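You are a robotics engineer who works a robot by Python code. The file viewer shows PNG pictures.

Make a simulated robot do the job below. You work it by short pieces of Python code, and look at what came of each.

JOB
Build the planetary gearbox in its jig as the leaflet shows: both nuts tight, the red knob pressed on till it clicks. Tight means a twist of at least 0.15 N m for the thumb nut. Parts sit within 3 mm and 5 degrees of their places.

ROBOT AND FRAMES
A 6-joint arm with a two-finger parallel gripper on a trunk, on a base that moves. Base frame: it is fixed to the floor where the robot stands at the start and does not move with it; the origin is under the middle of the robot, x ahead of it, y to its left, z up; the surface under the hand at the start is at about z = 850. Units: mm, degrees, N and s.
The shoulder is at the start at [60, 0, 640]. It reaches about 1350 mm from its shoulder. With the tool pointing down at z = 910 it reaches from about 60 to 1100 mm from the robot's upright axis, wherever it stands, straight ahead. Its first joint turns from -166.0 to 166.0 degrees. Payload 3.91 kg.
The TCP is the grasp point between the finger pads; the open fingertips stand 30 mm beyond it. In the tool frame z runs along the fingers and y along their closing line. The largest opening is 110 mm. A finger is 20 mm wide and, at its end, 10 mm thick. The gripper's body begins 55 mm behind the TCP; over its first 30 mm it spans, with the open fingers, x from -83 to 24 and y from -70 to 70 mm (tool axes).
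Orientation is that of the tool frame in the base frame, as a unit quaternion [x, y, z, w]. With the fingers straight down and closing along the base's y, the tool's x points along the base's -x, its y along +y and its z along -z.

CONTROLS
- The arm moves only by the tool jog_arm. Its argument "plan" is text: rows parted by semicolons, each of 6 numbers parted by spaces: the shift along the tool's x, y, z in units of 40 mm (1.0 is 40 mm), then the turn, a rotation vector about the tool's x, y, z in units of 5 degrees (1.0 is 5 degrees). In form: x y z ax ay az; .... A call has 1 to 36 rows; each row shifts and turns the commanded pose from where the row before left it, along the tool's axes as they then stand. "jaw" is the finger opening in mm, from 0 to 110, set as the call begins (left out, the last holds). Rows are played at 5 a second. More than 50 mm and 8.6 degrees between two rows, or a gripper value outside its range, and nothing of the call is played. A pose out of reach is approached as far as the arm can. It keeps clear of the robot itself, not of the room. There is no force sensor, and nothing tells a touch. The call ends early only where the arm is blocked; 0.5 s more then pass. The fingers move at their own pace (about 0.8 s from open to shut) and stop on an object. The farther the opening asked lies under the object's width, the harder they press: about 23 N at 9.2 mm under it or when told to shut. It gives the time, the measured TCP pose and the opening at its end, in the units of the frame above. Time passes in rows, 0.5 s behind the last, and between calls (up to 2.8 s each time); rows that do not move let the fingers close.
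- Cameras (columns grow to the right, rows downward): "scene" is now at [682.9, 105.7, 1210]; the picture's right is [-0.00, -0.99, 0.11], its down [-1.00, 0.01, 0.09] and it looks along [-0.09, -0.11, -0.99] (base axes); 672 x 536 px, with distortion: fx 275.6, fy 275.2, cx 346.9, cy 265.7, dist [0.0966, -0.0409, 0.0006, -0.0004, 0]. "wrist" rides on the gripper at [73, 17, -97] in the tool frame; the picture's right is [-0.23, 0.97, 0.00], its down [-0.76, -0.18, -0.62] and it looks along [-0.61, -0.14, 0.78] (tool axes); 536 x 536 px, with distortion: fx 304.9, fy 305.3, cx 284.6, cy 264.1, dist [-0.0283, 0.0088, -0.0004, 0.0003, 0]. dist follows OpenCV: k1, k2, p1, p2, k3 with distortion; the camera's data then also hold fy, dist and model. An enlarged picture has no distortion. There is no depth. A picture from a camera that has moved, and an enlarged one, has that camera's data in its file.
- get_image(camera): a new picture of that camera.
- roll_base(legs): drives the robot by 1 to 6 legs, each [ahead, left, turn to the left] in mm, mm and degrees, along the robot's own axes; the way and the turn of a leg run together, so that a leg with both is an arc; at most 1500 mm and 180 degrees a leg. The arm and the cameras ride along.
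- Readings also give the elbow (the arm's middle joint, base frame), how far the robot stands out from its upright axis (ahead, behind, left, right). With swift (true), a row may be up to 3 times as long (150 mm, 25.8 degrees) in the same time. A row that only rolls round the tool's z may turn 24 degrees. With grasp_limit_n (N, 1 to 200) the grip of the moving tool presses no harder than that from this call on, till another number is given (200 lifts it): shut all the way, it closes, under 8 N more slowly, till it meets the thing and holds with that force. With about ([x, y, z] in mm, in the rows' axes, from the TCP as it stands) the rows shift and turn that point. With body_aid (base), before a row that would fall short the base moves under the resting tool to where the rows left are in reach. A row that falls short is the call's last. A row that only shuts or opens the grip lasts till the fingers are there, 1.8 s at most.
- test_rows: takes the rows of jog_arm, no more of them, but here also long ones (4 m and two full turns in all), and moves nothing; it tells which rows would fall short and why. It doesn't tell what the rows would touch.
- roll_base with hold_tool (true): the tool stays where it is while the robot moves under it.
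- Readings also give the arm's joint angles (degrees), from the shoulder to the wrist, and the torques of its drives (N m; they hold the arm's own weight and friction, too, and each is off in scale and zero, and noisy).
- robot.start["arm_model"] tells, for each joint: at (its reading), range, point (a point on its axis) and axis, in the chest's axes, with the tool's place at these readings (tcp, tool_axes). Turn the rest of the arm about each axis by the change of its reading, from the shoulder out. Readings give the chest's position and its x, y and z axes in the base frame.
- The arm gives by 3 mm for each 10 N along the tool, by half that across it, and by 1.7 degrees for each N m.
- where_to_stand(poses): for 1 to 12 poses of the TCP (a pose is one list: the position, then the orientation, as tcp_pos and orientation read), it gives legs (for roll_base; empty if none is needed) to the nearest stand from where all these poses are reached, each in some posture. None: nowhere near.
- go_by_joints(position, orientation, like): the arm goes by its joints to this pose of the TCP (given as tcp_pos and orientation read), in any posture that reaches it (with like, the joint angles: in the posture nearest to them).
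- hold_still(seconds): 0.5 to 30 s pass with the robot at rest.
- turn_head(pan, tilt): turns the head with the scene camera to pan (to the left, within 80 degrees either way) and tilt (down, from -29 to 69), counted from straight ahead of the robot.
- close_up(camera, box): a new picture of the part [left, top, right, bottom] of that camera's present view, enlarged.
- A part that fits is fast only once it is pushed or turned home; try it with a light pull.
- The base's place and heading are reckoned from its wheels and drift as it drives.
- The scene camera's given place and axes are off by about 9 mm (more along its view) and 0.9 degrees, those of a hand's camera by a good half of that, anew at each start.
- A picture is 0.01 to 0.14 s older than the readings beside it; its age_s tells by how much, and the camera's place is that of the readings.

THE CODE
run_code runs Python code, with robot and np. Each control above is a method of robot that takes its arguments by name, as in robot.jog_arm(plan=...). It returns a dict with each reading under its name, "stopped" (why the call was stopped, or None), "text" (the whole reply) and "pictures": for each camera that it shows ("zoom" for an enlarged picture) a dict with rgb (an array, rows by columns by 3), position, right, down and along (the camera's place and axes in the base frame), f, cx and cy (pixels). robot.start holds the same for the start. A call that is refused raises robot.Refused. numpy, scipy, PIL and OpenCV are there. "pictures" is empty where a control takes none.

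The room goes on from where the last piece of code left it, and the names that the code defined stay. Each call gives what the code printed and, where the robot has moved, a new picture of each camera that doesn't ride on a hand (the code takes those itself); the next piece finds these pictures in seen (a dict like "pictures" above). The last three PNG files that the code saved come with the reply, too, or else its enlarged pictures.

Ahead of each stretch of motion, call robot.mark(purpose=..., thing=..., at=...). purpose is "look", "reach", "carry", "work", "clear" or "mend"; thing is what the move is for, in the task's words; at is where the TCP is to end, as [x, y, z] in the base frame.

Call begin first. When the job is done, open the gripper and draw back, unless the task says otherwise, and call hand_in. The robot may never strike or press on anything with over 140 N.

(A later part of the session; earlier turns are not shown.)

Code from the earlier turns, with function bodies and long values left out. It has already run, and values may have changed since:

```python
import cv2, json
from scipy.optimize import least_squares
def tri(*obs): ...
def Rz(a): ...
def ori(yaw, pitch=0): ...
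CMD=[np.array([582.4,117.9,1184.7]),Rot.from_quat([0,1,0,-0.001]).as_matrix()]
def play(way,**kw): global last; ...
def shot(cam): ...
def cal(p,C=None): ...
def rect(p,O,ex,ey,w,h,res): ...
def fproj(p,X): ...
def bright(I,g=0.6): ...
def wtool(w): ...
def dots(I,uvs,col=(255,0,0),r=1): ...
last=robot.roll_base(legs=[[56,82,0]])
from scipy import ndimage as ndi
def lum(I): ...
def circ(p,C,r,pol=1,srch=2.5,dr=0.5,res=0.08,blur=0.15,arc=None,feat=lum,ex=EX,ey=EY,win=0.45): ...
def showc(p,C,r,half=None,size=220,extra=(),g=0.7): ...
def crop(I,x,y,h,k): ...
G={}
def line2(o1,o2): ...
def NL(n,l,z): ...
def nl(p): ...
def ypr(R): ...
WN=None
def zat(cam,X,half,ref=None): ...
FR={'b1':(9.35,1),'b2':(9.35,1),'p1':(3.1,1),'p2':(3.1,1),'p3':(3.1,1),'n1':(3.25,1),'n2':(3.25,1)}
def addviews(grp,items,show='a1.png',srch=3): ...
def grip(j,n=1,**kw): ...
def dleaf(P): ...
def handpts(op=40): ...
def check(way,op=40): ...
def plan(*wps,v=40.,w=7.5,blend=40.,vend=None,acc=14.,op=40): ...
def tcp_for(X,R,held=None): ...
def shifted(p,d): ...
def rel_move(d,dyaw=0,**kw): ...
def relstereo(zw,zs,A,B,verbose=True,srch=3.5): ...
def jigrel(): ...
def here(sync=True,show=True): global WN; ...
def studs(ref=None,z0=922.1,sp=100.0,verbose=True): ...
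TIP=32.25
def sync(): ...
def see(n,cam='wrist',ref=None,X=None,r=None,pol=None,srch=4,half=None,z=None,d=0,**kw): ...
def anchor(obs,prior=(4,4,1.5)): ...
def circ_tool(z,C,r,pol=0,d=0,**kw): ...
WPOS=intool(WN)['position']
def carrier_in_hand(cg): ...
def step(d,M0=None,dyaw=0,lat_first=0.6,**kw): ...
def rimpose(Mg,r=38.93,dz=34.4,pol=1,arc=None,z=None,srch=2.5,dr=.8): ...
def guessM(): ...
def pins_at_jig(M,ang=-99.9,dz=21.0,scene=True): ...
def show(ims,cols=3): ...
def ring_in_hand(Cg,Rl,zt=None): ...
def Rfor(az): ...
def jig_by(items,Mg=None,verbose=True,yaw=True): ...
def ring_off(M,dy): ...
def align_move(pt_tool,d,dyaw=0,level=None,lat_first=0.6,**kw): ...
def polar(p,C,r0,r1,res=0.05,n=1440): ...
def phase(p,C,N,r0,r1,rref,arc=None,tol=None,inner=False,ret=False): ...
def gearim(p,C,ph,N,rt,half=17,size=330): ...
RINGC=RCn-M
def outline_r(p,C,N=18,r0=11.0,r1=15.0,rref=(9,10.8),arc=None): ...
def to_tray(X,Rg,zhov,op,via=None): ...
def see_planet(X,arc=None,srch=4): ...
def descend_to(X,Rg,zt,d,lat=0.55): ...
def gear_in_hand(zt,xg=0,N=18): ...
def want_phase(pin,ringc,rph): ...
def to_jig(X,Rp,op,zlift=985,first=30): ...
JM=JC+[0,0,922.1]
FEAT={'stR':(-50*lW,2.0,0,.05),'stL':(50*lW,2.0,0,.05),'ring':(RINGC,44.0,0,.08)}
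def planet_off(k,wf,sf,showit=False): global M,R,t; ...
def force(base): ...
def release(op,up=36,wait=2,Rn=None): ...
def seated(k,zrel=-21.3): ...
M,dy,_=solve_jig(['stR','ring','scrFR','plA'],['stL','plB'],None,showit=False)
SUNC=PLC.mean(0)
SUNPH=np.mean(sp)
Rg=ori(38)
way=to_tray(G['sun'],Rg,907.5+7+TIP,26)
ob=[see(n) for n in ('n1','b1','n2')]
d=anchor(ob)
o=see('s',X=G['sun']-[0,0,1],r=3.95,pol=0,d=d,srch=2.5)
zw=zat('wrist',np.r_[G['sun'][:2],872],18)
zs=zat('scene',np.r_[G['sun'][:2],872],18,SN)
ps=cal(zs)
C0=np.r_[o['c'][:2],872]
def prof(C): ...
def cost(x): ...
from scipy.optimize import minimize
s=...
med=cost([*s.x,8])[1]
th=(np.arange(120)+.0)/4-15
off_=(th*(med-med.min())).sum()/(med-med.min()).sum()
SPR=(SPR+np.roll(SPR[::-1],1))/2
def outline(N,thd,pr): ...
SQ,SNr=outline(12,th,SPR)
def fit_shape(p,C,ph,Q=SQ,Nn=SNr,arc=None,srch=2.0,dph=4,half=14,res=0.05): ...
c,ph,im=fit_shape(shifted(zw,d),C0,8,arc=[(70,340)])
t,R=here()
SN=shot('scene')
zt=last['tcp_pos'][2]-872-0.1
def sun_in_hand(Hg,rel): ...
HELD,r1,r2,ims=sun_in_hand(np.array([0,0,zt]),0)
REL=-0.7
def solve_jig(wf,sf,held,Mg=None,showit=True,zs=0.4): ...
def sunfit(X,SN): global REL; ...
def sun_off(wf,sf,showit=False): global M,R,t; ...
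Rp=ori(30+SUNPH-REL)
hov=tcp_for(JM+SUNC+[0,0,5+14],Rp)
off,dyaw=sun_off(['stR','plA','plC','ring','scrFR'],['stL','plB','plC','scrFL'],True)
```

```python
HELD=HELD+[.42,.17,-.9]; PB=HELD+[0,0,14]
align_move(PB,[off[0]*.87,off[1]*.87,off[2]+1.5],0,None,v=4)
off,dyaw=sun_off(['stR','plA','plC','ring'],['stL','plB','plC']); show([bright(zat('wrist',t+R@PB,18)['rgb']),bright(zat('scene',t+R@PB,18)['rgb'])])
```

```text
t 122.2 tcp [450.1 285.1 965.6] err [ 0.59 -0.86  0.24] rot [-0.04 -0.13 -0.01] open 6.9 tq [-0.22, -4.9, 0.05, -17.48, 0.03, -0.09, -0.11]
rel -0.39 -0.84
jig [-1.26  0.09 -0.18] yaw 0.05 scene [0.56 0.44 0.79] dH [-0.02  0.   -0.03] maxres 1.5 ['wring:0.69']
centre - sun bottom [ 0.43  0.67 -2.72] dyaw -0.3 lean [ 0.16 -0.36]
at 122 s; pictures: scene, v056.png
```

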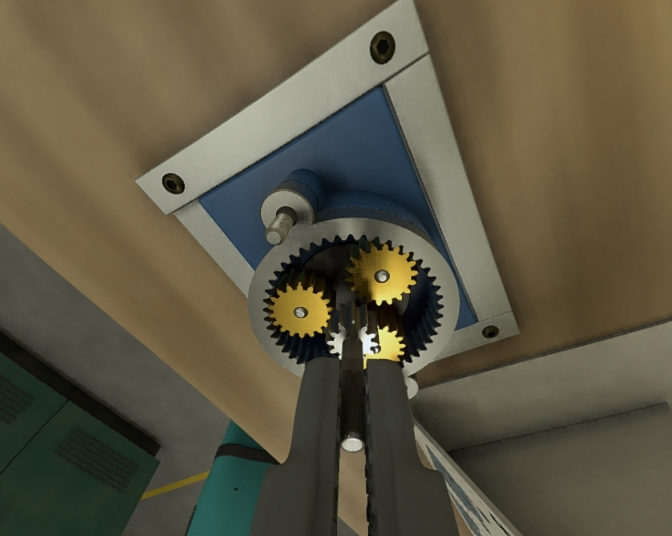

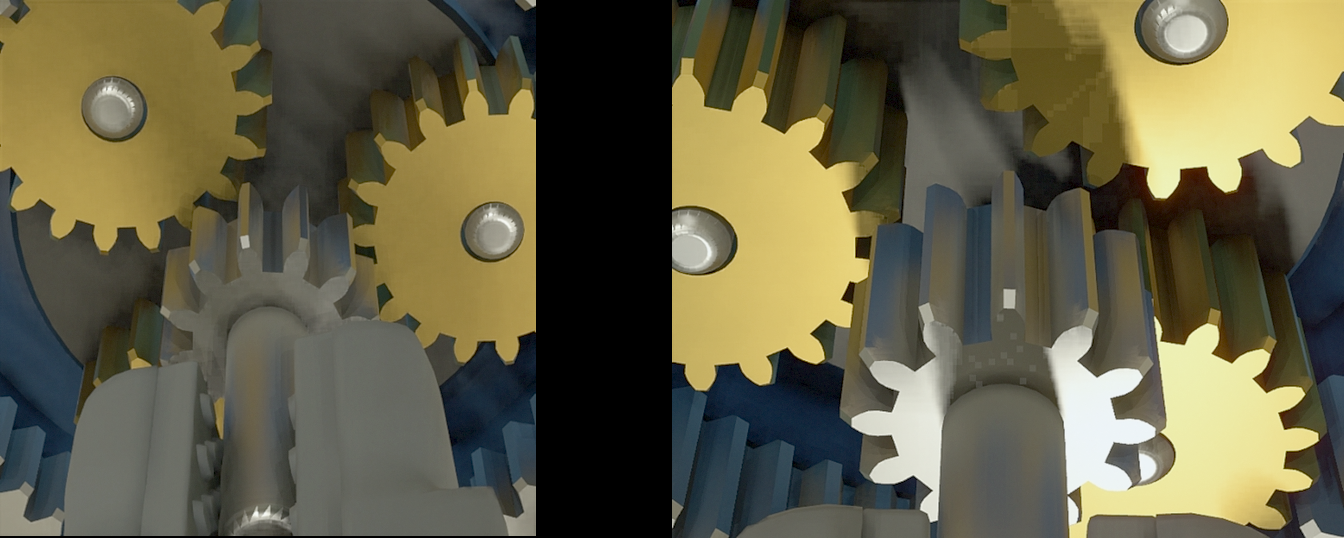

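```python
base=[-0.25,-5.4,0,-17.55,0.06,-0.04,-0.1]
align_move(PB,[off[0]*.9,off[1]*.9,off[2]-3.5],-0.2,None,lat_first=0.15,v=2.2)
F,e=force(base)
off,dyaw=sun_off(['stR','plA','plC','ring'],['stL','plB','plC']); show([bright(zat('wrist',t+R@PB,18)['rgb']),bright(zat('scene',t+R@PB,18)['rgb'])])
```

```text
t 123.3 tcp [451.2 287.5 958.6] err [ 1.57  1.36 -1.59] rot [ 0.14 -0.2  -0.16] open 6.9 tq [-0.09, -5.29, 0.58, -17.48, 0.6, -0.02, -0.1]
force rad/tan/up [ 0.  -1.6  0.1]
rel -0.44 -0.84
jig [-1.16  1.13  0.41] yaw 0.03 scene [1.2  1.11 1.22] dH [ 0.19  0.04 -0.47] maxres 5.2 ['wring:0.66']
centre - sun bottom [-0.44 -0.77  4.43] dyaw 0.15 lean [ 0.2  -0.16]
at 123 s; pictures: scene, v057.png
```

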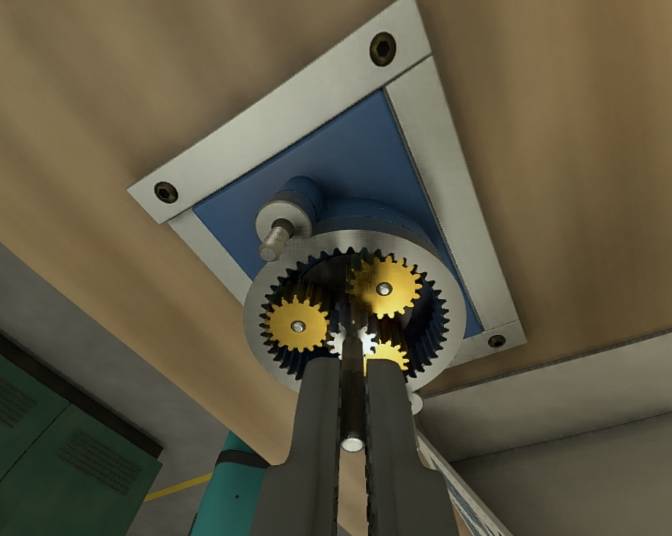

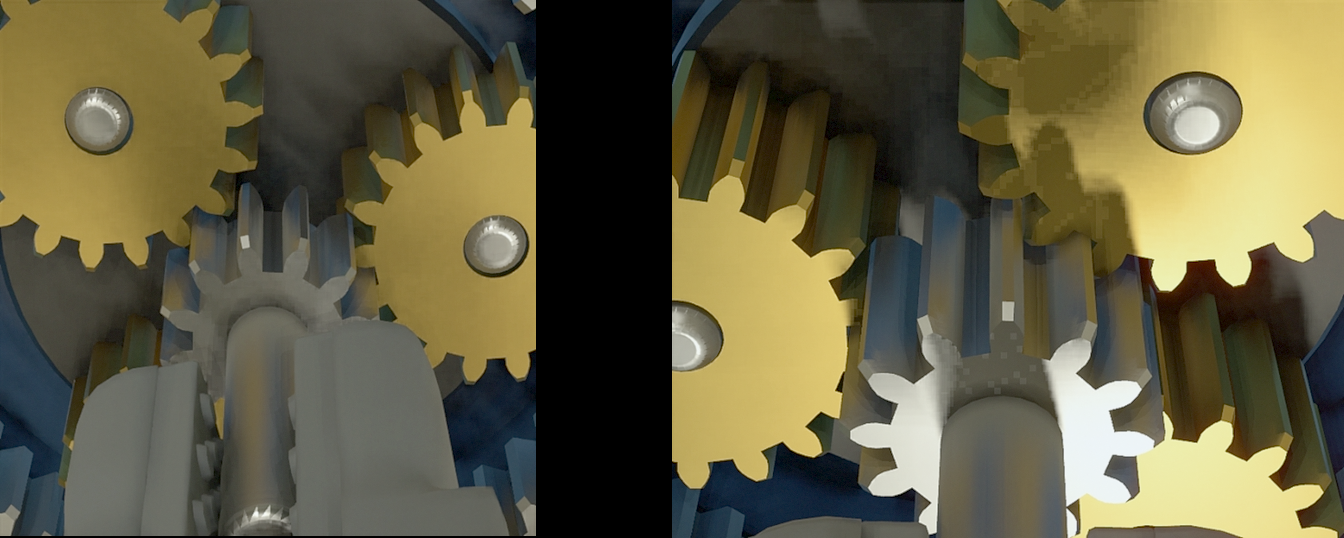

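```python
align_move(PB,[-.25,-.45,-9.9],0,None,lat_first=0.2,v=3)
F,e=force(base)
off,dyaw=sun_off(['stR','plA','plC','ring'],['stL','plB','plC']); show([bright(zat('wrist',t+R@HELD,18)['rgb']),bright(zat('scene',t+R@HELD,18)['rgb'])])
```

```text
t 125.0 tcp [452.1 287.2 949. ] err [1.69 0.05 0.  ] rot [ 0.26 -0.26  0.08] open 6.9 tq [-0.12, -5.07, 0.13, -16.78, 0.08, 0.08, -0.13]
force rad/tan/up [0.5 0.  1.1]
rel -0.62 -0.74
jig [-0.03  1.24  0.44] yaw 0.07 scene [-0.29  1.21  1.31] dH [ 0.22  0.04 -0.51] maxres 6.6 ['wring:0.66']
centre - sun bottom [-0.17 -0.62 14.03] dyaw 0.31 lean [0.18 0.09]
at 125 s; pictures: scene, v058.png
```

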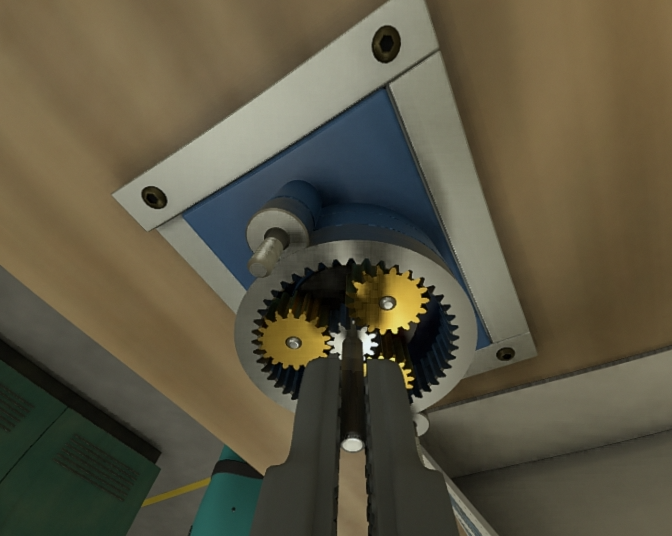

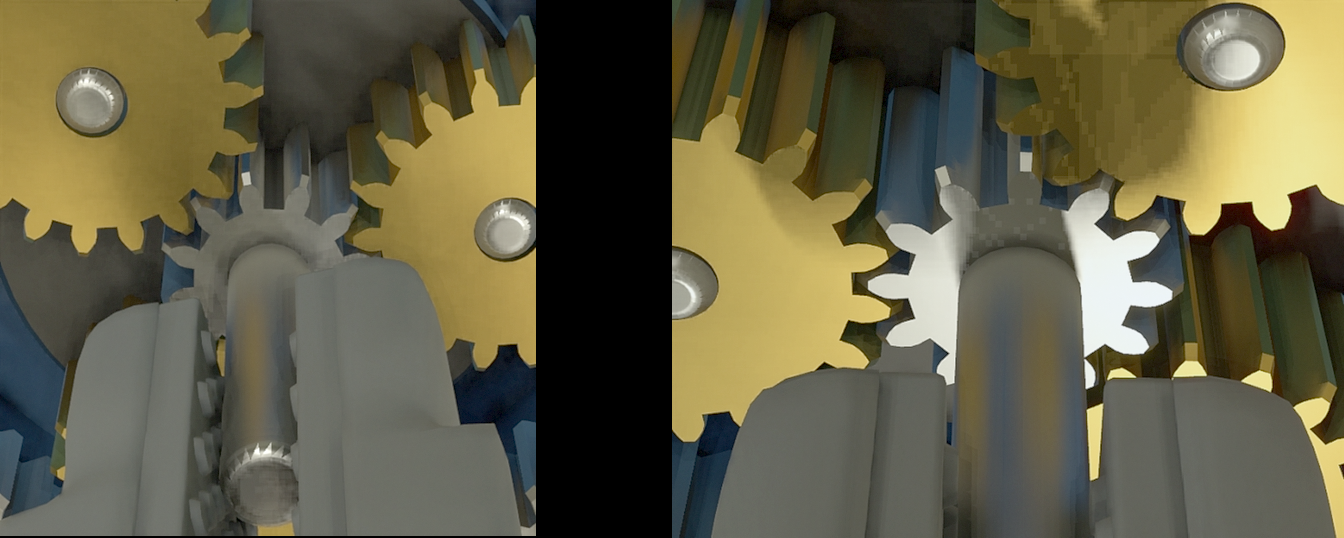

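```python
robot.mark(purpose='clear',thing='sun gear',at=(CMD[0]+[0,0,40]).round(1).tolist())
release(44,up=40)
t,R=here(show=False); SN=shot('scene')
FEAT['shaft']=(np.array([-0.4,0.5,13.2]),3.9,0,50.)
M,dy,_=solve_jig(['stR','stL','ring','scrFR','shaft'],['stL','stR','scrFL','shaft'],None)
def stereo_pt(X,r,pol,Mref,known,**kw):
    """triangulate a circle, with the scene camera anchored on known jig features"""
    SN=shot('scene'); ds=anchor([see('f','scene',SN,X=Mref+FEAT[n][0],r=FEAT[n][1],pol=FEAT[n][2],srch=4.5,dr=.15) for n in known],prior=(4,4,2))
    a=see('f',X=X,r=r,pol=pol,srch=2.5,**kw); b=see('f','scene',SN,X=X,r=r,pol=pol,d=ds,srch=2.5,**kw)
    P,e=tri((a['p'],fproj(a['p'],a['c'])[0]),(b['p'],fproj(b['p'],b['c'])[0])); print('pt-M',P-Mref,e,round(a['r'],2),round(b['r'],2),round(a['fr'],2),round(b['fr'],2)); return P,[a['im'],b['im']]
SHT,ims=stereo_pt(M+FEAT['shaft'][0],3.9,0,M,['stL','stR'],dr=.15); SHT-=M
show(ims+[zat('wrist',M-[0,0,15],46)])
```

```text
t 127.2 tcp [450.8 285.6 989.2] err [ 1.91 -1.46 -0.28] rot [ 0.   -0.03  0.17] open 43.7 tq [-0.32, -4.29, 0.4, -17.33, 0.04, 0.13, -0.06]
jig [-1.33 -0.28  0.7 ] yaw -0.05 scene [ 0.16  0.11 -0.01] dH [0. 0. 0.] maxres 2.5 ['wstL:0.52', 'wring:0.69', 'wshaft:0.61']
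anchor [ 0.15  0.11 -0.03] res [ 0.01 -0.   -0.01  0.  ] [('f', np.float64(1.98), 1.0), ('f', np.float64(2.0), 1.0)]
pt-M [-0.43  1.1  13.64] [0.04, 0.04] 3.91 3.91 0.61 0.87
at 127 s; pictures: scene, v059.png, v060.png
```

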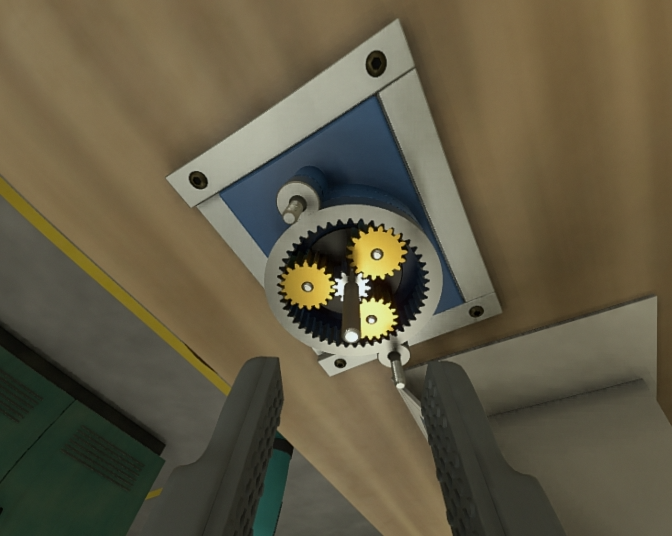

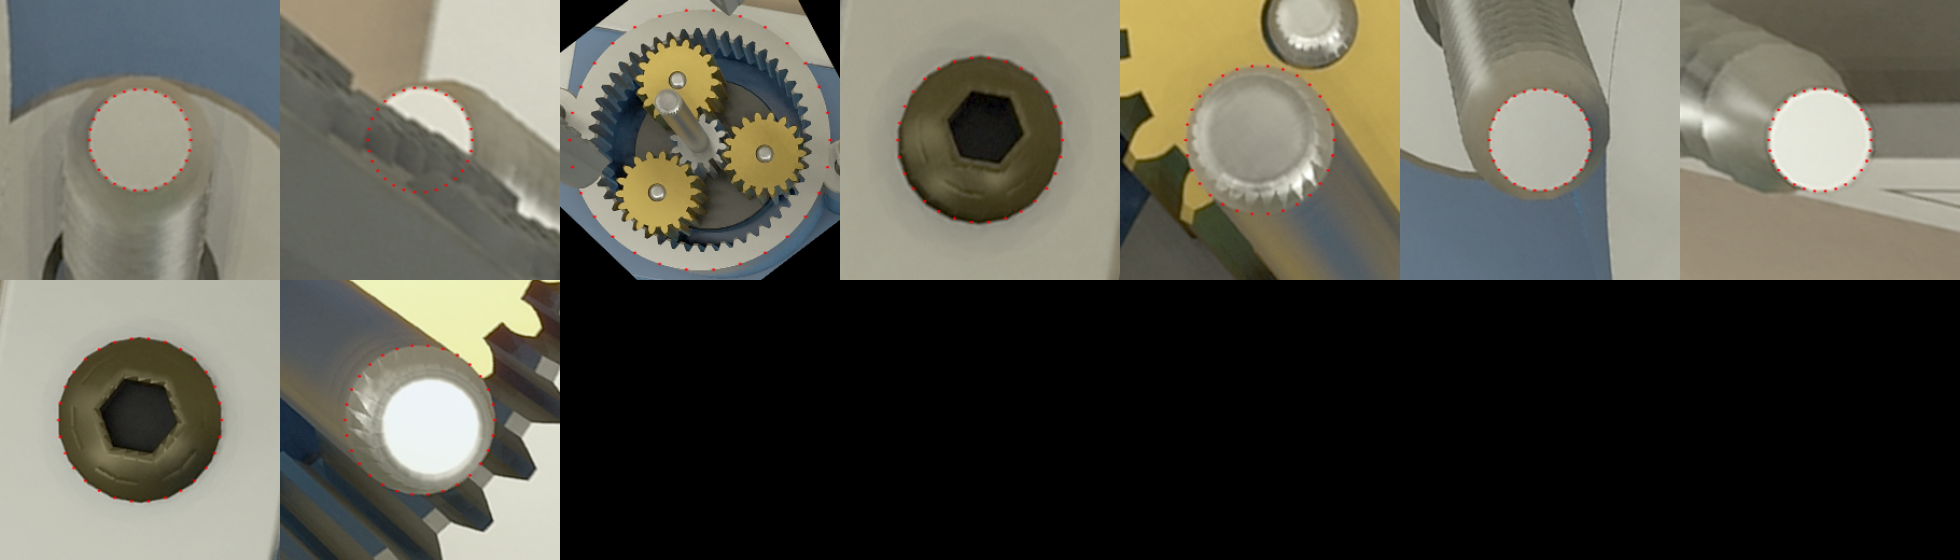

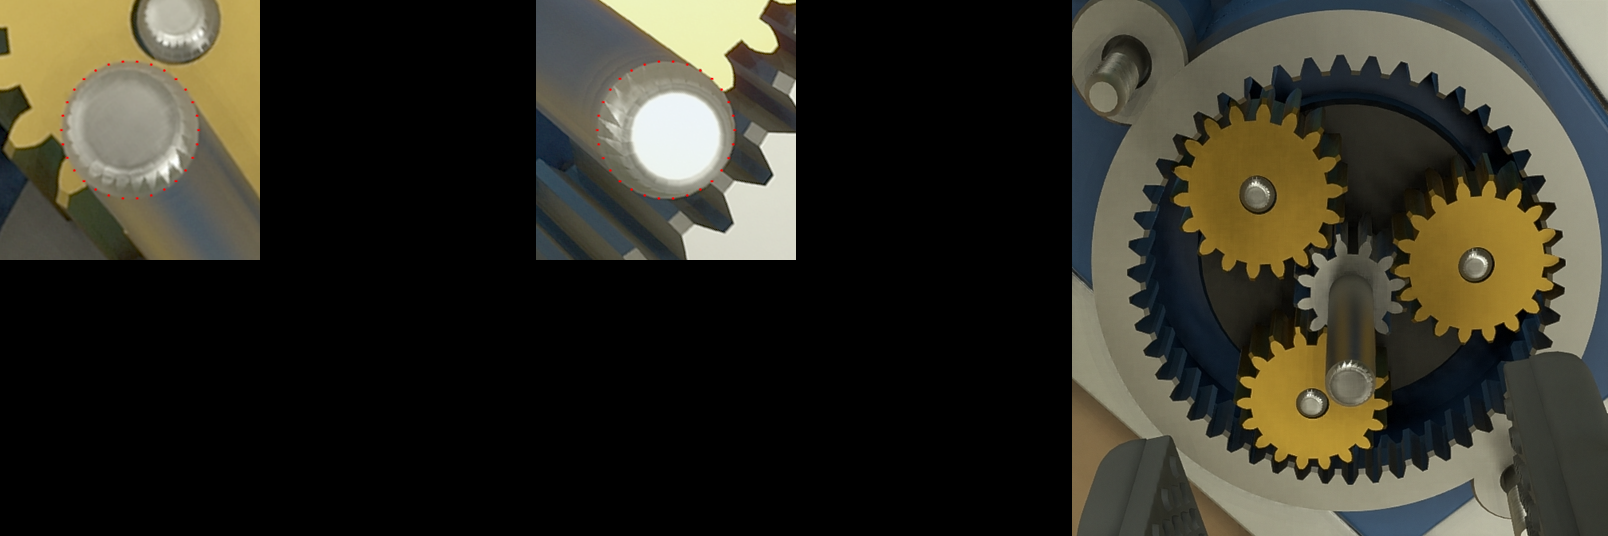

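```python
FEAT['shaft']=(SHT.copy(),3.9,0,.1)
LC_=(G['lidL']+G['lidR'])/2; Rg=ori(-31.3); print(nl(LC_))
X=np.r_[LC_[:2],863.6+12+TIP]
way=plan((NL(560,385,1000),ori(15)),(np.r_[X[:2],975],Rg),(X,Rg),blend=[70,45],vend=7,op=44)
robot.mark(purpose='reach',thing='lid',at=[*X[:2].round(1),887.6])
play(way,jaw=44); t,R=here(); SN=shot('scene')
FR.update(lidL=(3.88,0),lidR=(3.88,0),lidB=(12.0,0))
ob=[see('lidL',X=np.r_[G['lidL'][:2],853.6],dr=.2),see('lidR',X=np.r_[G['lidR'][:2],853.6],dr=.2),see('lidB',dr=.25)]
for o in ob: print(o['c'],o['r'],o['fr'])
dd=ob[0]['c']-ob[1]['c']; print(np.linalg.norm(dd),np.degrees(np.arctan2(dd[1],dd[0])))
show([o['im'] for o in ob]); show([bright(zat('wrist',LC_,60)['rgb']),bright(zat('scene',LC_,60,SN)['rgb'])])
```

```text
[677.32 348.65 853.66]
17 rows {'leaf': (77.1, (2, 'body')), 'wall': (84.6, (14, 'head')), 'forearm': (25.4, 16), 'upperarm': (55.7, 16)}
t 130.9 tcp [730.  227.9 908.3] err [2.82 0.89 0.45] rot [-0.14 -0.08  0.34] open 43.7 tq [-0.03, -30.68, 0.54, -16.83, -0.17, -0.07, -0.15]
wrist-derived [728.38 227.62 907.56] yaw/lean [-30.92   0.12  -0.13] | vs cmd [ 1.2   0.61 -0.29]
[753.52 269.69 853.6 ] 3.8799262288743495 0.7333333333333333
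[701.8 183.8 853.6] 3.787321006280192 0.7055555555555556
[727.73 226.75 863.56] 11.839178519761788 0.7888888888888889
100.25696298833684 58.944080666146824
at 131 s; pictures: scene, v061.png, v062.png
```

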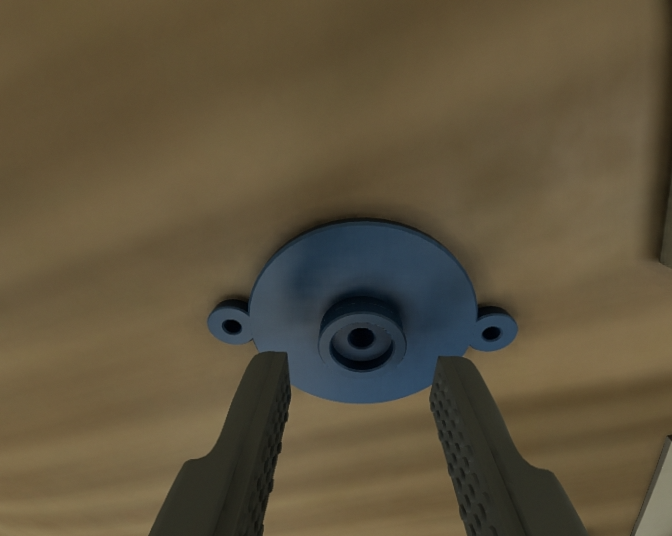

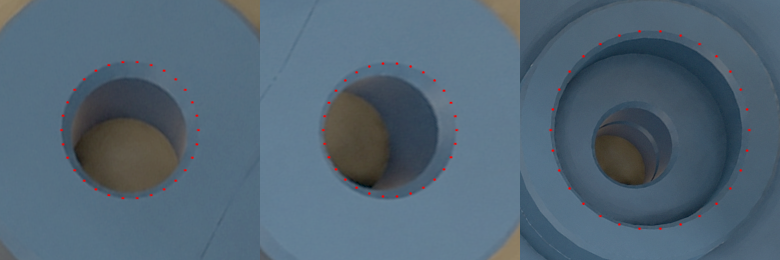

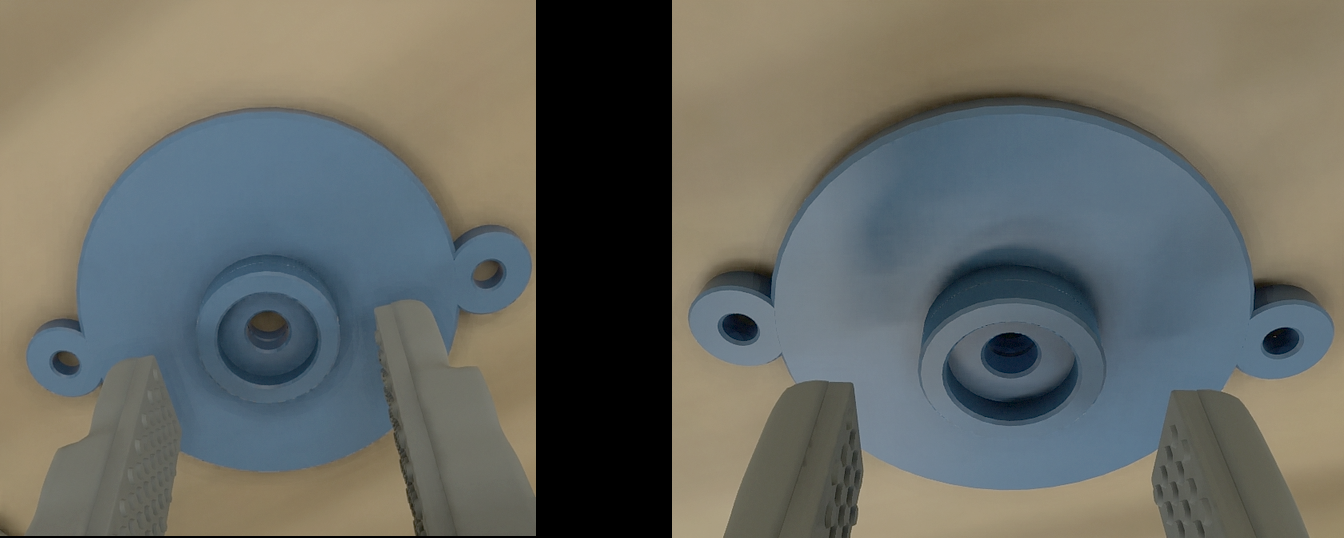

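```python
Rg=ori(-31.06)
descend_to(np.array([727.6,226.8]),Rg,856.2+TIP,np.zeros(3),lat=0.4)
grip(0)
t,R=here(); SN=shot('scene')
def lid_in_hand(Hg,showit=True):
    t,R=wtool(WN); E=[];ims=[]
    for s_ in (1,-1):
        g=Hg+[0,50*s_,0]; z=zat('wrist',t+R@g,12)
        c,rr,fr,im,_=circ_tool(z,g,3.9,0,srch=2.5,dr=.1,res=.05,blur=.08); c2,r2,fr2,im2,_=circ_tool(z,c,8.7,0,srch=.6,dr=.3,res=.05,blur=.08); E.append(c); ims+=[im,im2]; print('ear',c,round(rr,2),round(fr,2),c2-c,round(r2,2),round(fr2,2))
    k=100/np.linalg.norm(E[0]-E[1]); E=[WPOS+(e-WPOS)*k for e in E]; H=(E[0]+E[1])/2; d=E[0]-E[1]; ang=np.degrees(np.arctan2(d[0],d[1]))
    g=H-[0,0,10]; c,rr,fr,im,_=circ_tool(zat('wrist',t+R@g,18),g,11.95,0,srch=1.5,dr=.15,res=.06,blur=.1); ims.append(im)
    print('lid top centre',H,'ears at yaw+90+',round(ang,2),'boss',c-g,round(rr,2),round(fr,2))
    if showit: show(ims,5)
    return H,ang
HELD,LREL=lid_in_hand(np.array([0,0,last['tcp_pos'][2]-854.]))
```

```text
t 132.3 tcp [727.4 228.3 887.2] err [-0.2   1.5  -1.25] rot [-0.05  0.25 -0.26] open 43.7 tq [-0.29, -30.94, 0.68, -16.35, 0.07, 0.0, -0.11]
t 132.8 tcp [727.4 228.1 887.1] err [-0.2   1.3  -1.35] rot [-0.05  0.25 -0.26] open 32.0 tq [0.57, -30.15, -0.03, -16.93, -0.29, -0.06, -0.05]
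wrist-derived [726.38 227.82 888.26] yaw/lean [-31.2   -0.32  -0.04] | vs cmd [-1.22  1.02 -0.19]
ear [-0.44 49.8  33.1 ] 3.87 0.62 [-0.03  0.19  0.  ] 8.97 0.55
ear [ -0.65 -49.72  33.1 ] 3.79 0.77 [0.1  0.07 0.  ] 8.83 0.59
lid top centre [-0.9  -0.04 33.77] ears at yaw+90+ 0.12 boss [ 0.01 -0.06  0.  ] 11.84 0.67
at 133 s; pictures: scene, v063.png
```

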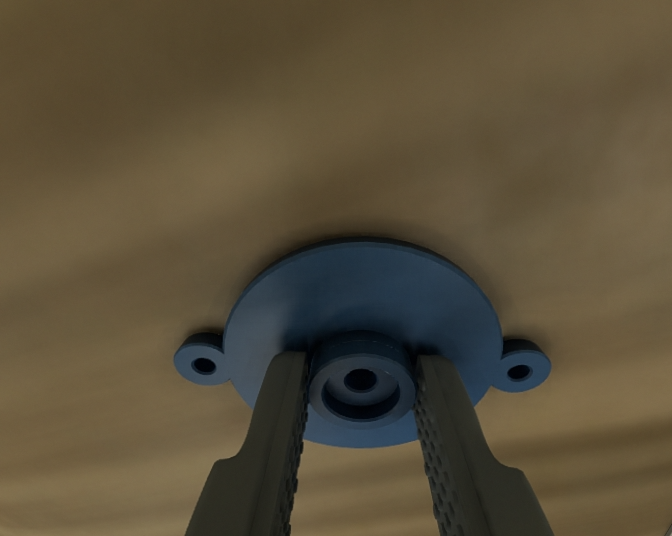

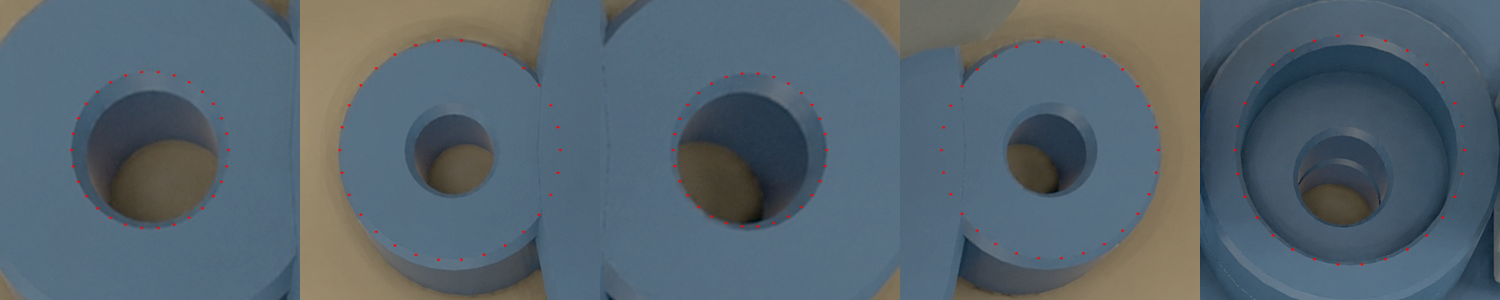

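```python
LB=HELD+[0,0,5.2]
Rp=ori(80.1-90-LREL); hov=tcp_for(JM+[-.2,.5,14.6+5],Rp,LB)
way=plan((np.r_[CMD[0][:2],975],CMD[1]),(NL(560,365,1010),Rp),(np.r_[hov[:2],1010],Rp),(hov,Rp),blend=[45,60,22],vend=7,acc=11,op=32)
robot.mark(purpose='carry',thing='lid',at=(hov-[0,0,39]).round(1).tolist())
play(way); t,R=here(); SN=shot('scene')
H2,L2=lid_in_hand(HELD,False)
show([WN['rgb'],bright(zat('wrist',guessM(),62)['rgb']),bright(zat('scene',guessM(),62,SN)['rgb'])])
```

```text
14 rows {'leaf': (69.5, (8, 'body')), 'wall': (85.0, (1, 'head')), 'forearm': (20.5, 0), 'upperarm': (54.6, 0)}
t 136.1 tcp [450.7 284.2 980.1] err [ 1.14 -0.57 -0.57] rot [-0.01 -0.11  0.04] open 32.0 tq [0.13, -6.49, 0.51, -17.91, -0.02, -0.07, -0.02]
wrist-derived [451.64 283.25 978.94] yaw/lean [-10.01   0.14  -0.09] | vs cmd [ 2.09 -1.52 -1.73]
ear [-0.79 49.94 33.77] 3.89 0.76 [-0.01  0.22  0.  ] 9.04 0.49
ear [ -0.92 -50.    33.77] 3.86 0.72 [-0.11  0.01  0.  ] 9.0 0.44
lid top centre [-0.9  -0.04 33.85] ears at yaw+90+ 0.07 boss [-0.02 -0.08  0.  ] 11.83 0.81
at 136 s; pictures: scene, v064.png
```

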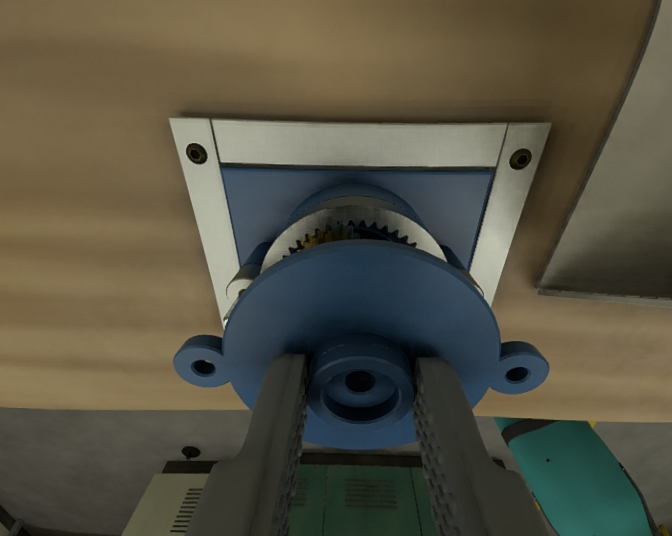

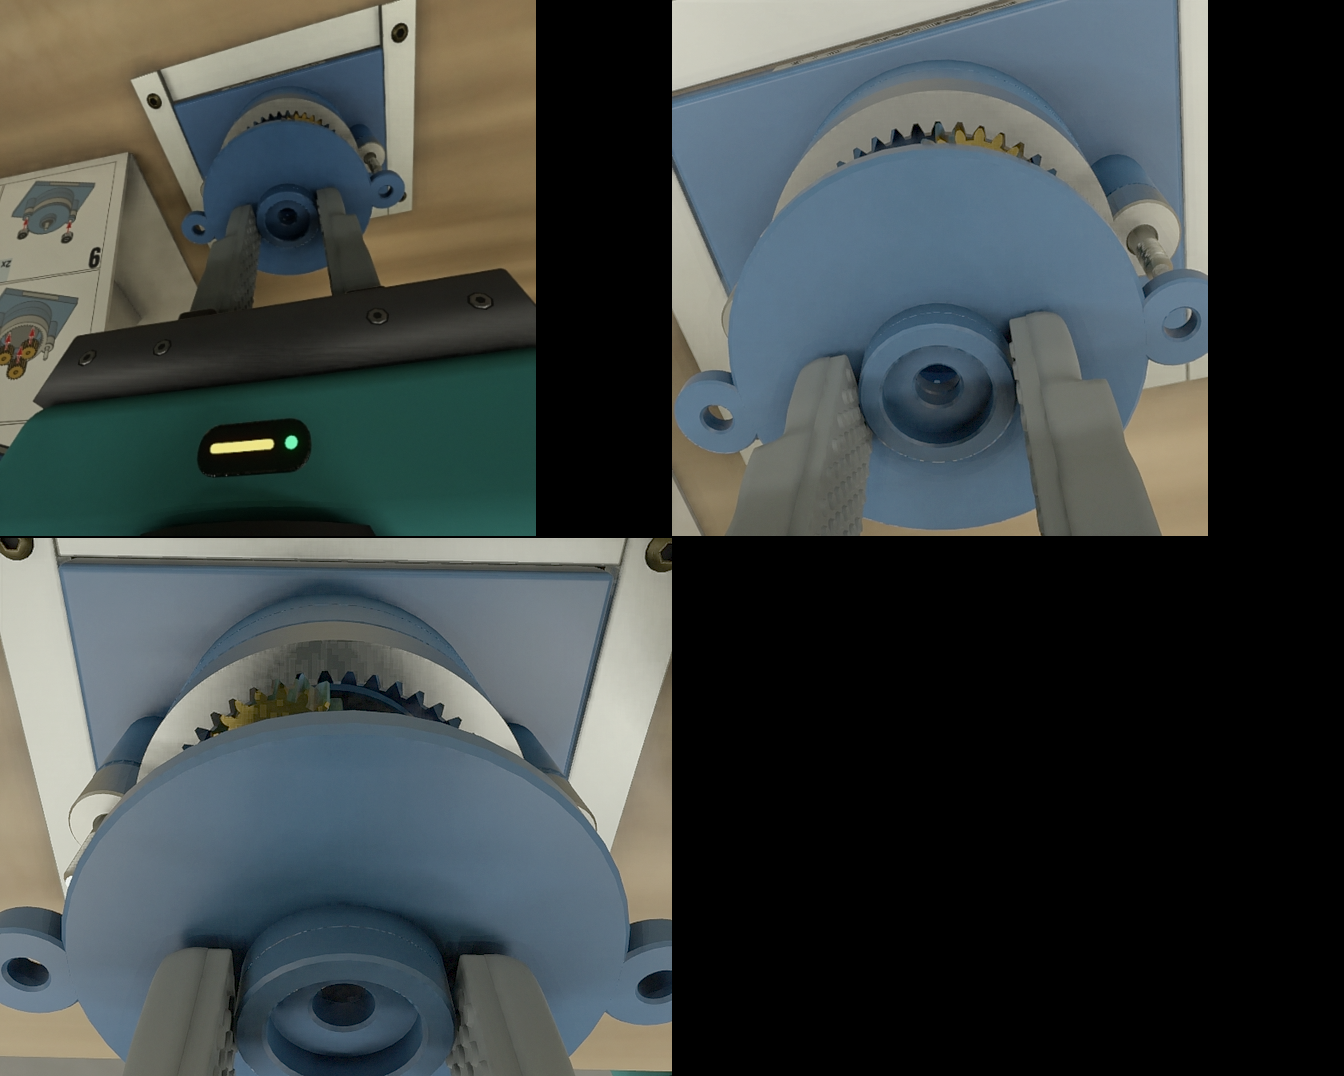

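```python
def see(n,cam='wrist',ref=None,X=None,r=None,pol=None,srch=4,half=None,z=None,d=0,**kw):
    X=np.array(G[n] if X is None else X,float); r=r or FR[n][0]; pol=FR[n][1] if pol is None else pol
    z=z or zat(cam,X,half or r+7,ref); p=shifted(z,d)
    kw.setdefault('dr',0.3); kw.setdefault('res',0.05 if r<15 else 0.1); kw.setdefault('blur',0.08 if r<15 else .15)
    c,rr,rms,fr,pts=circ(p,X,r,pol,srch=srch,**kw)
    return dict(n=n,X=X,c=c,r=rr,fr=fr,p=p,im=showc(p,c,rr,half=r+3.5,size=260,g=.6),z=z,pts=pts)
def solve_jig(wf,sf,held,Mg=None,showit=True,zs=0.4):
    t,R=wtool(WN); Mg=guessM() if Mg is None else Mg; SN=shot('scene'); ob=[]
    def fit(cam,X,r,pol,d=0,srch=3.5,**kw):
        kw.setdefault('dr',0.15 if r<4 else .4)
        return see('f',cam,WN if cam=='wrist' else SN,X=X,r=r,pol=pol,srch=srch,d=d,**kw)
    KW=lambda n: FEAT[n][4] if len(FEAT[n])>4 else {}
    for n in wf: ob.append(('w',n,fit('wrist',Mg+FEAT[n][0],*FEAT[n][1:3],**KW(n))))
    good=[o['c']-o['X'] for _,_,o in ob if o['fr']>0.6]; Mg2=Mg+(np.median(good,0) if good else 0); d0=np.zeros(3)
    if held:
        Hh=held[0]; X=t+R@Hh
        if callable(held[1]): ow,os_=held[1](X,SN)
        else:
            kw=held[3] if len(held)>3 else {}; ow=fit('wrist',X,*held[1:3],srch=2,**kw); os_=fit('scene',X,*held[1:3],srch=6,**kw)
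        ob+=[('w','H',ow),('s','H',os_)]
        if os_['fr']>0.5: d0=os_['c']-X
    for n in sf: ob.append(('s',n,fit('scene',Mg2+FEAT[n][0]+d0*0.8,*FEAT[n][1:3],srch=2.5 if held else 5,**KW(n))))
    def res(x):
        out=[]
        for cam,n,o in ob:
            if o['fr']<(0.4 if n=='H' or FEAT[n][1]>10 else 0.55): continue
            X,s=(t+R@(Hh+x[7:10]),.07) if n=='H' else (x[:3]+Rz(x[3])@FEAT[n][0],FEAT[n][3])
            O=o['p']['position']; d=x[4:7] if cam=='s' else np.zeros(3); k=(X[2]-O[2]-d[2])/(o['c'][2]-O[2])
            if n!='H' and FEAT[n][1]>10:
                P=o['pts']; out+=list((np.linalg.norm((O+d+(P-O)*k-X)[:,:2],axis=1)-FEAT[n][1])/s/np.sqrt(len(P)/4))
            else: out+=list((O+d+(o['c']-O)*k-X)[:2]/s)
        return np.r_[out,(x[2]-Mg[2])/1.5,x[3]/0.15,x[4:7]/[3,3,1.5],x[7:10]/[1,1,zs]]
    s=least_squares(res,np.r_[Mg2,np.zeros(7)],loss='soft_l1',f_scale=1.5); x=s.x; sd=np.sqrt(np.diag(np.linalg.inv(s.jac.T@s.jac)))
    print('jig',x[:3]-Mg,'sd',sd[:3],'yaw',x[3].round(2),'scene',x[4:7],'dH',x[7:10],'maxres',np.abs(s.fun).max().round(1),[c+n+':%.2f'%o['fr'] for c,n,o in ob if o['fr']<0.8])
    if showit: show([cv2.resize(o['im'],(280,280),interpolation=cv2.INTER_AREA) for _,_,o in ob],7)
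    return x[:3],x[3],(Hh+x[7:10] if held else None)
FEAT['ringW']=(RINGC,44.0,0,.1,dict(arc=[(115,225)])); FEAT['ringS']=(RINGC,44.0,0,.1,dict(arc=[(-65,45)]))
def lid_off(wf,sf,showit=False):
    global t,R,M
    t,R=here(show=False); M,dy,H=solve_jig(wf,sf,(HELD-[0,0,10],11.85,0,dict(dr=.3)),showit=showit,zs=.3)
    bot=t+R@(H+[0,0,15.2]); off=M-bot; dyaw=80.1+dy-(ypr(R)[0]+90+LREL); print('studs mid - lid bottom',off,'dyaw',round(dyaw,2),'lean',ypr(R)[1:]); return off,dyaw
off,dyaw=lid_off(['scrNL','scrNR','ringW'],['scrFL','scrFR','ringS'],True)
```

```text
jig [-1.28  0.9   1.33] sd [0.07 0.09 0.44] yaw -0.04 scene [0.99 0.66 0.41] dH [-0.03 -0.1   0.14] maxres 1.9 []
studs mid - lid bottom [ -0.83   1.43 -17.97] dyaw -0.06 lean [ 0.14 -0.09]
at 136 s; pictures: v065.png
```

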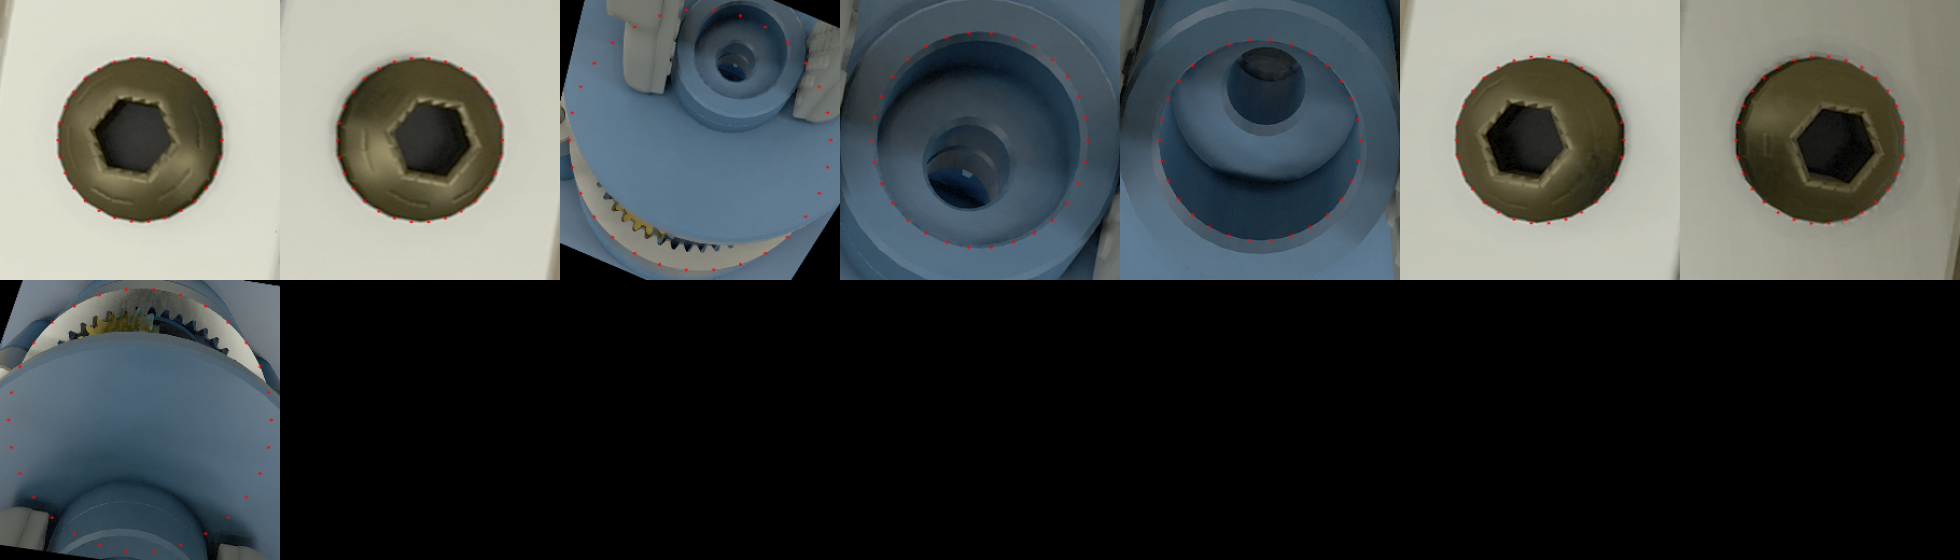

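```python
base=[-0.2,-6.3,0,-17.8,0.03,-0.05,-0.1]
align_move(LB,[-.95,1.6,-8.5],0,None,lat_first=0.15,v=3)
F,e=force(base)
if abs(F[2])<3:
    rel_move([0,0,-7],v=4); F,e=force(base)
off,dyaw=lid_off(['scrNL','scrNR','ringW'],['scrFL','scrFR','ringS']); SN=shot('scene')
show([bright(zat('wrist',M,62)['rgb']),bright(zat('scene',M,62,SN)['rgb'])])
```

```text
t 137.4 tcp [451.1 286.9 970.8] err [0.41 2.05 0.36] rot [-0.05 -0.07  0.03] open 32.0 tq [-0.21, -6.03, 0.06, -18.84, -0.03, -0.07, -0.1]
force rad/tan/up [-0.5  0.2 -1.3]
t 138.4 tcp [451.2 284.8 965. ] err [ 0.51 -0.05  1.56] rot [-0.05 -0.07  0.03] open 32.0 tq [-0.08, -6.99, 0.29, -18.13, -0.09, -0.08, -0.08]
force rad/tan/up [ 0.1  0.5 -0.8]
jig [-0.28 -0.57  0.76] sd [0.07 0.09 0.4 ] yaw -0.07 scene [-1.71  0.39  0.13] dH [ 0.01 -0.08  0.06] maxres 1.9 []
studs mid - lid bottom [-0.26 -0.68 -3.51] dyaw -0.01 lean [ 0.1  -0.08]
at 138 s; pictures: scene, v066.png
```

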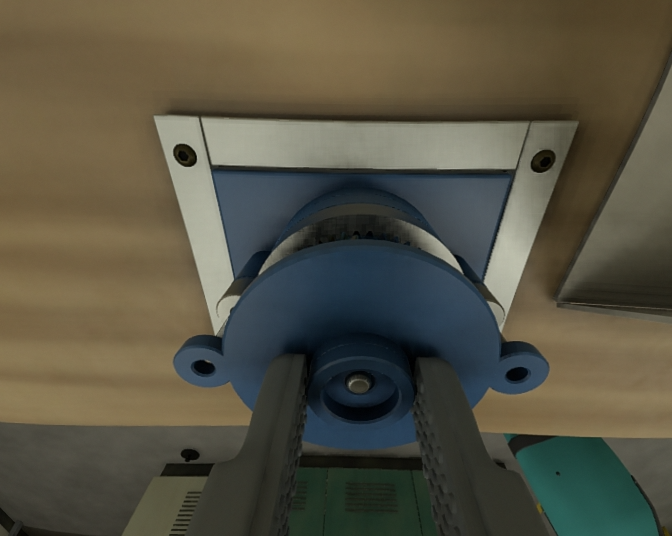

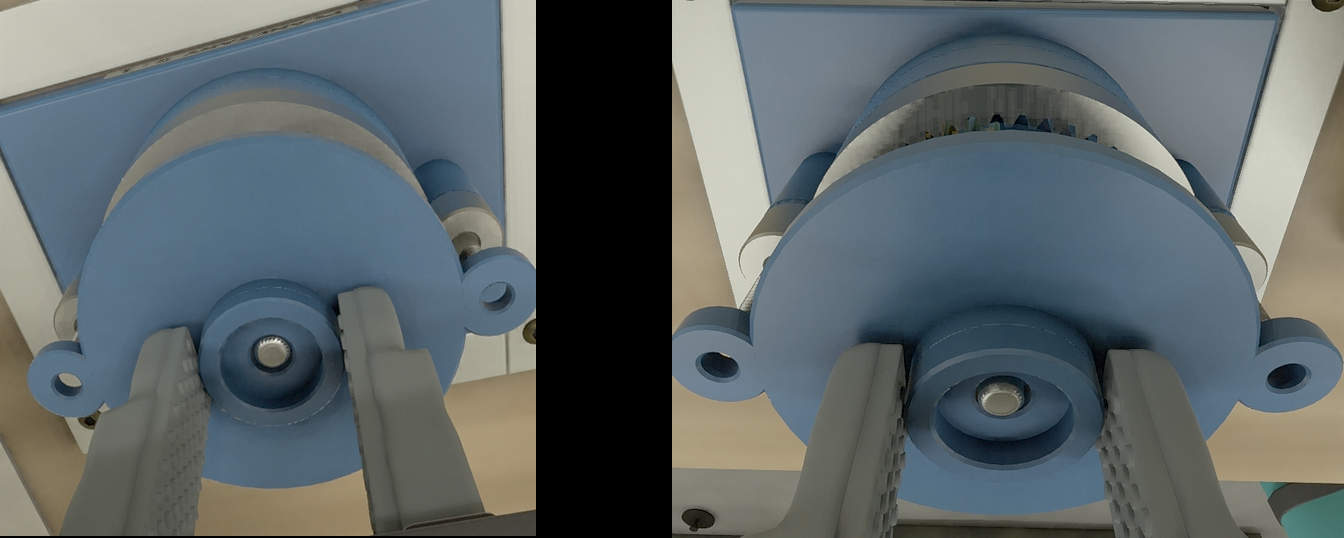

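```python
z0=last['tcp_pos'][2]
align_move(LB,[-.33,-.32,-9.5],0,None,lat_first=0.15,v=3,vend=5)
F,e=force(base)
if abs(F[2])<4 and z0-last['tcp_pos'][2]>7.5:
    tn=np.array([-e[1],e[0],0]); rel_move((F[0]*e+F[1]*tn)*0.1+[0,0,-14.2],v=4); F,e=force(base)
t,R=here(show=False); H2,L2=lid_in_hand(HELD,False); M,dy,_=solve_jig(['stL','stR','scrNL'],[],None,showit=False); print('lid top - M',t+R@H2-M); SN=shot('scene')
show([bright(zat('wrist',M-[0,0,15],62)['rgb']),bright(zat('scene',M-[0,0,15],62,SN)['rgb'])])
```

```text
t 139.5 tcp [450.2 285.8 954.6] err [2.21 1.14 0.32] rot [-0.06 -0.12  0.1 ] open 32.0 tq [-0.81, -6.37, 0.21, -18.49, 0.23, -0.1, -0.1]
force rad/tan/up [-0.4 -1.1 -1. ]
t 140.5 tcp [451.5 284.7 942.4] err [3.48 0.15 2.32] rot [-0.06 -0.12  0.1 ] open 32.1 tq [-1.1, -4.3, 0.31, -17.15, 0.25, 0.1, 0.15]
force rad/tan/up [-0.2 -1.4  1.9]
ear [-0.84 49.95 33.77] 3.87 0.52 [-0.03  0.19  0.  ] 9.0 0.43
ear [ -0.95 -50.03  33.77] 3.86 0.64 [0.37 0.05 0.  ] 9.19 0.38
lid top centre [-0.91 -0.04 33.8 ] ears at yaw+90+ 0.06 boss [-0.04 -0.08  0.  ] 11.83 0.69
jig [ 0.9  -0.36 -0.17] sd [0.43 0.1  0.61] yaw 0.08 scene [0. 0. 0.] dH [0. 0. 0.] maxres 1.2 ['wstR:0.53']
lid top - M [ -0.54   0.4  -12.92]
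at 141 s; pictures: scene, v067.png
```

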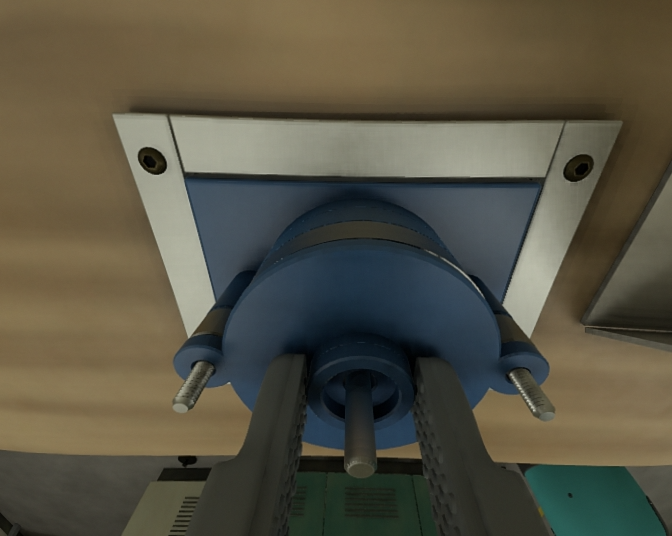

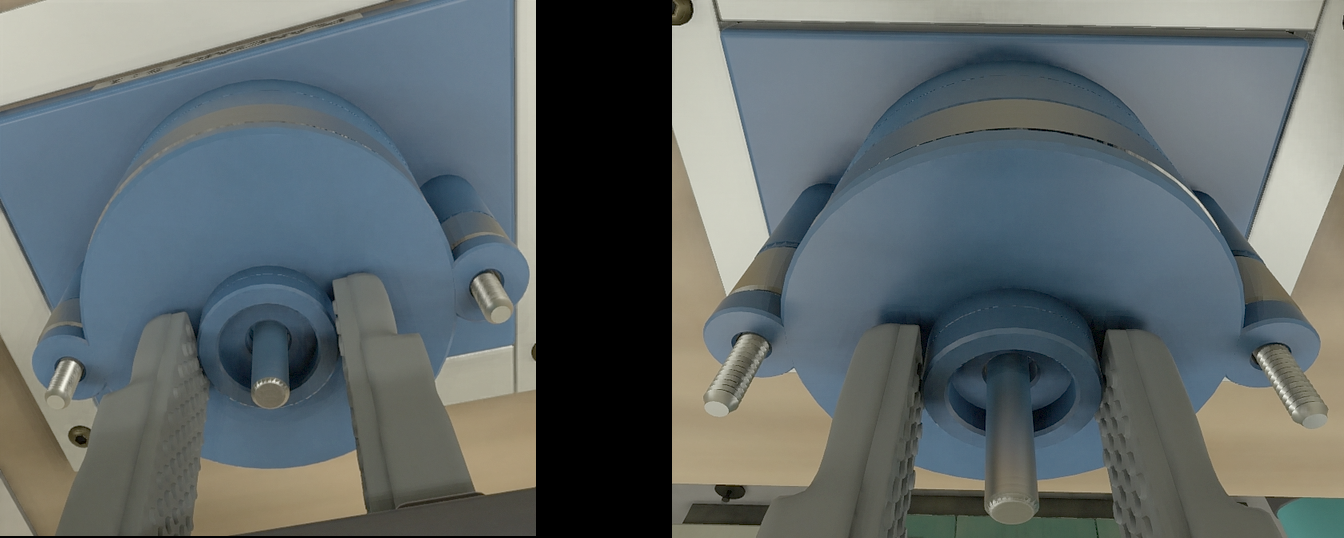

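```python
robot.mark(purpose='clear',thing='lid',at=(CMD[0]+[0,0,42]).round(1).tolist())
release(42,up=42)
t,R,M,a=jigrel(); SN=shot('scene')
SHT,i1=stereo_pt(M+FEAT['shaft'][0],3.9,0,M,['stL','stR'],dr=.15); SHT-=M
BOSS,i2=stereo_pt(M+[0,0,-3.8],11.85,0,M,['stL','stR'],dr=.15); BOSS-=M
z=zat('wrist',M-[0,0,14],62); o=see('f',X=M-[0,0,14.5],r=43.5,pol=0,z=z,srch=1.5,dr=.8,arc=[(115,225)]); print(o['c']-M,o['r'],o['fr'])
show(i1+i2,4); show([bright(z['rgb']),bright(zat('scene',M-[0,0,15],62,SN)['rgb'])])
```

```text
t 142.4 tcp [449.1 286.3 981. ] err [-0.3   0.6  -4.42] rot [0.36 0.05 0.07] open 41.9 tq [-0.26, -5.23, 0.25, -18.0, 0.01, 0.13, -0.1]
tcp rel studs [-2.22  0.87 58.8 ] yaw-studs -90.12 lean [0.22 0.39]
anchor [0. 0. 0.] res [] [('f', np.float64(2.02), 0.53), ('f', np.float64(1.89), 0.54)]
pt-M [ 0.03  0.48 12.72] [0.32, 0.32] 3.91 3.69 0.96 0.63
anchor [0. 0. 0.] res [] [('f', np.float64(2.03), 0.52), ('f', np.float64(1.89), 0.54)]
pt-M [ 0.15 -0.17 -4.39] [0.39, 0.39] 11.82 11.75 0.91 0.84
[ -2.29   0.79 -14.5 ] 42.93235361526273 0.8545454545454545
at 142 s; pictures: scene, v068.png, v069.png
```

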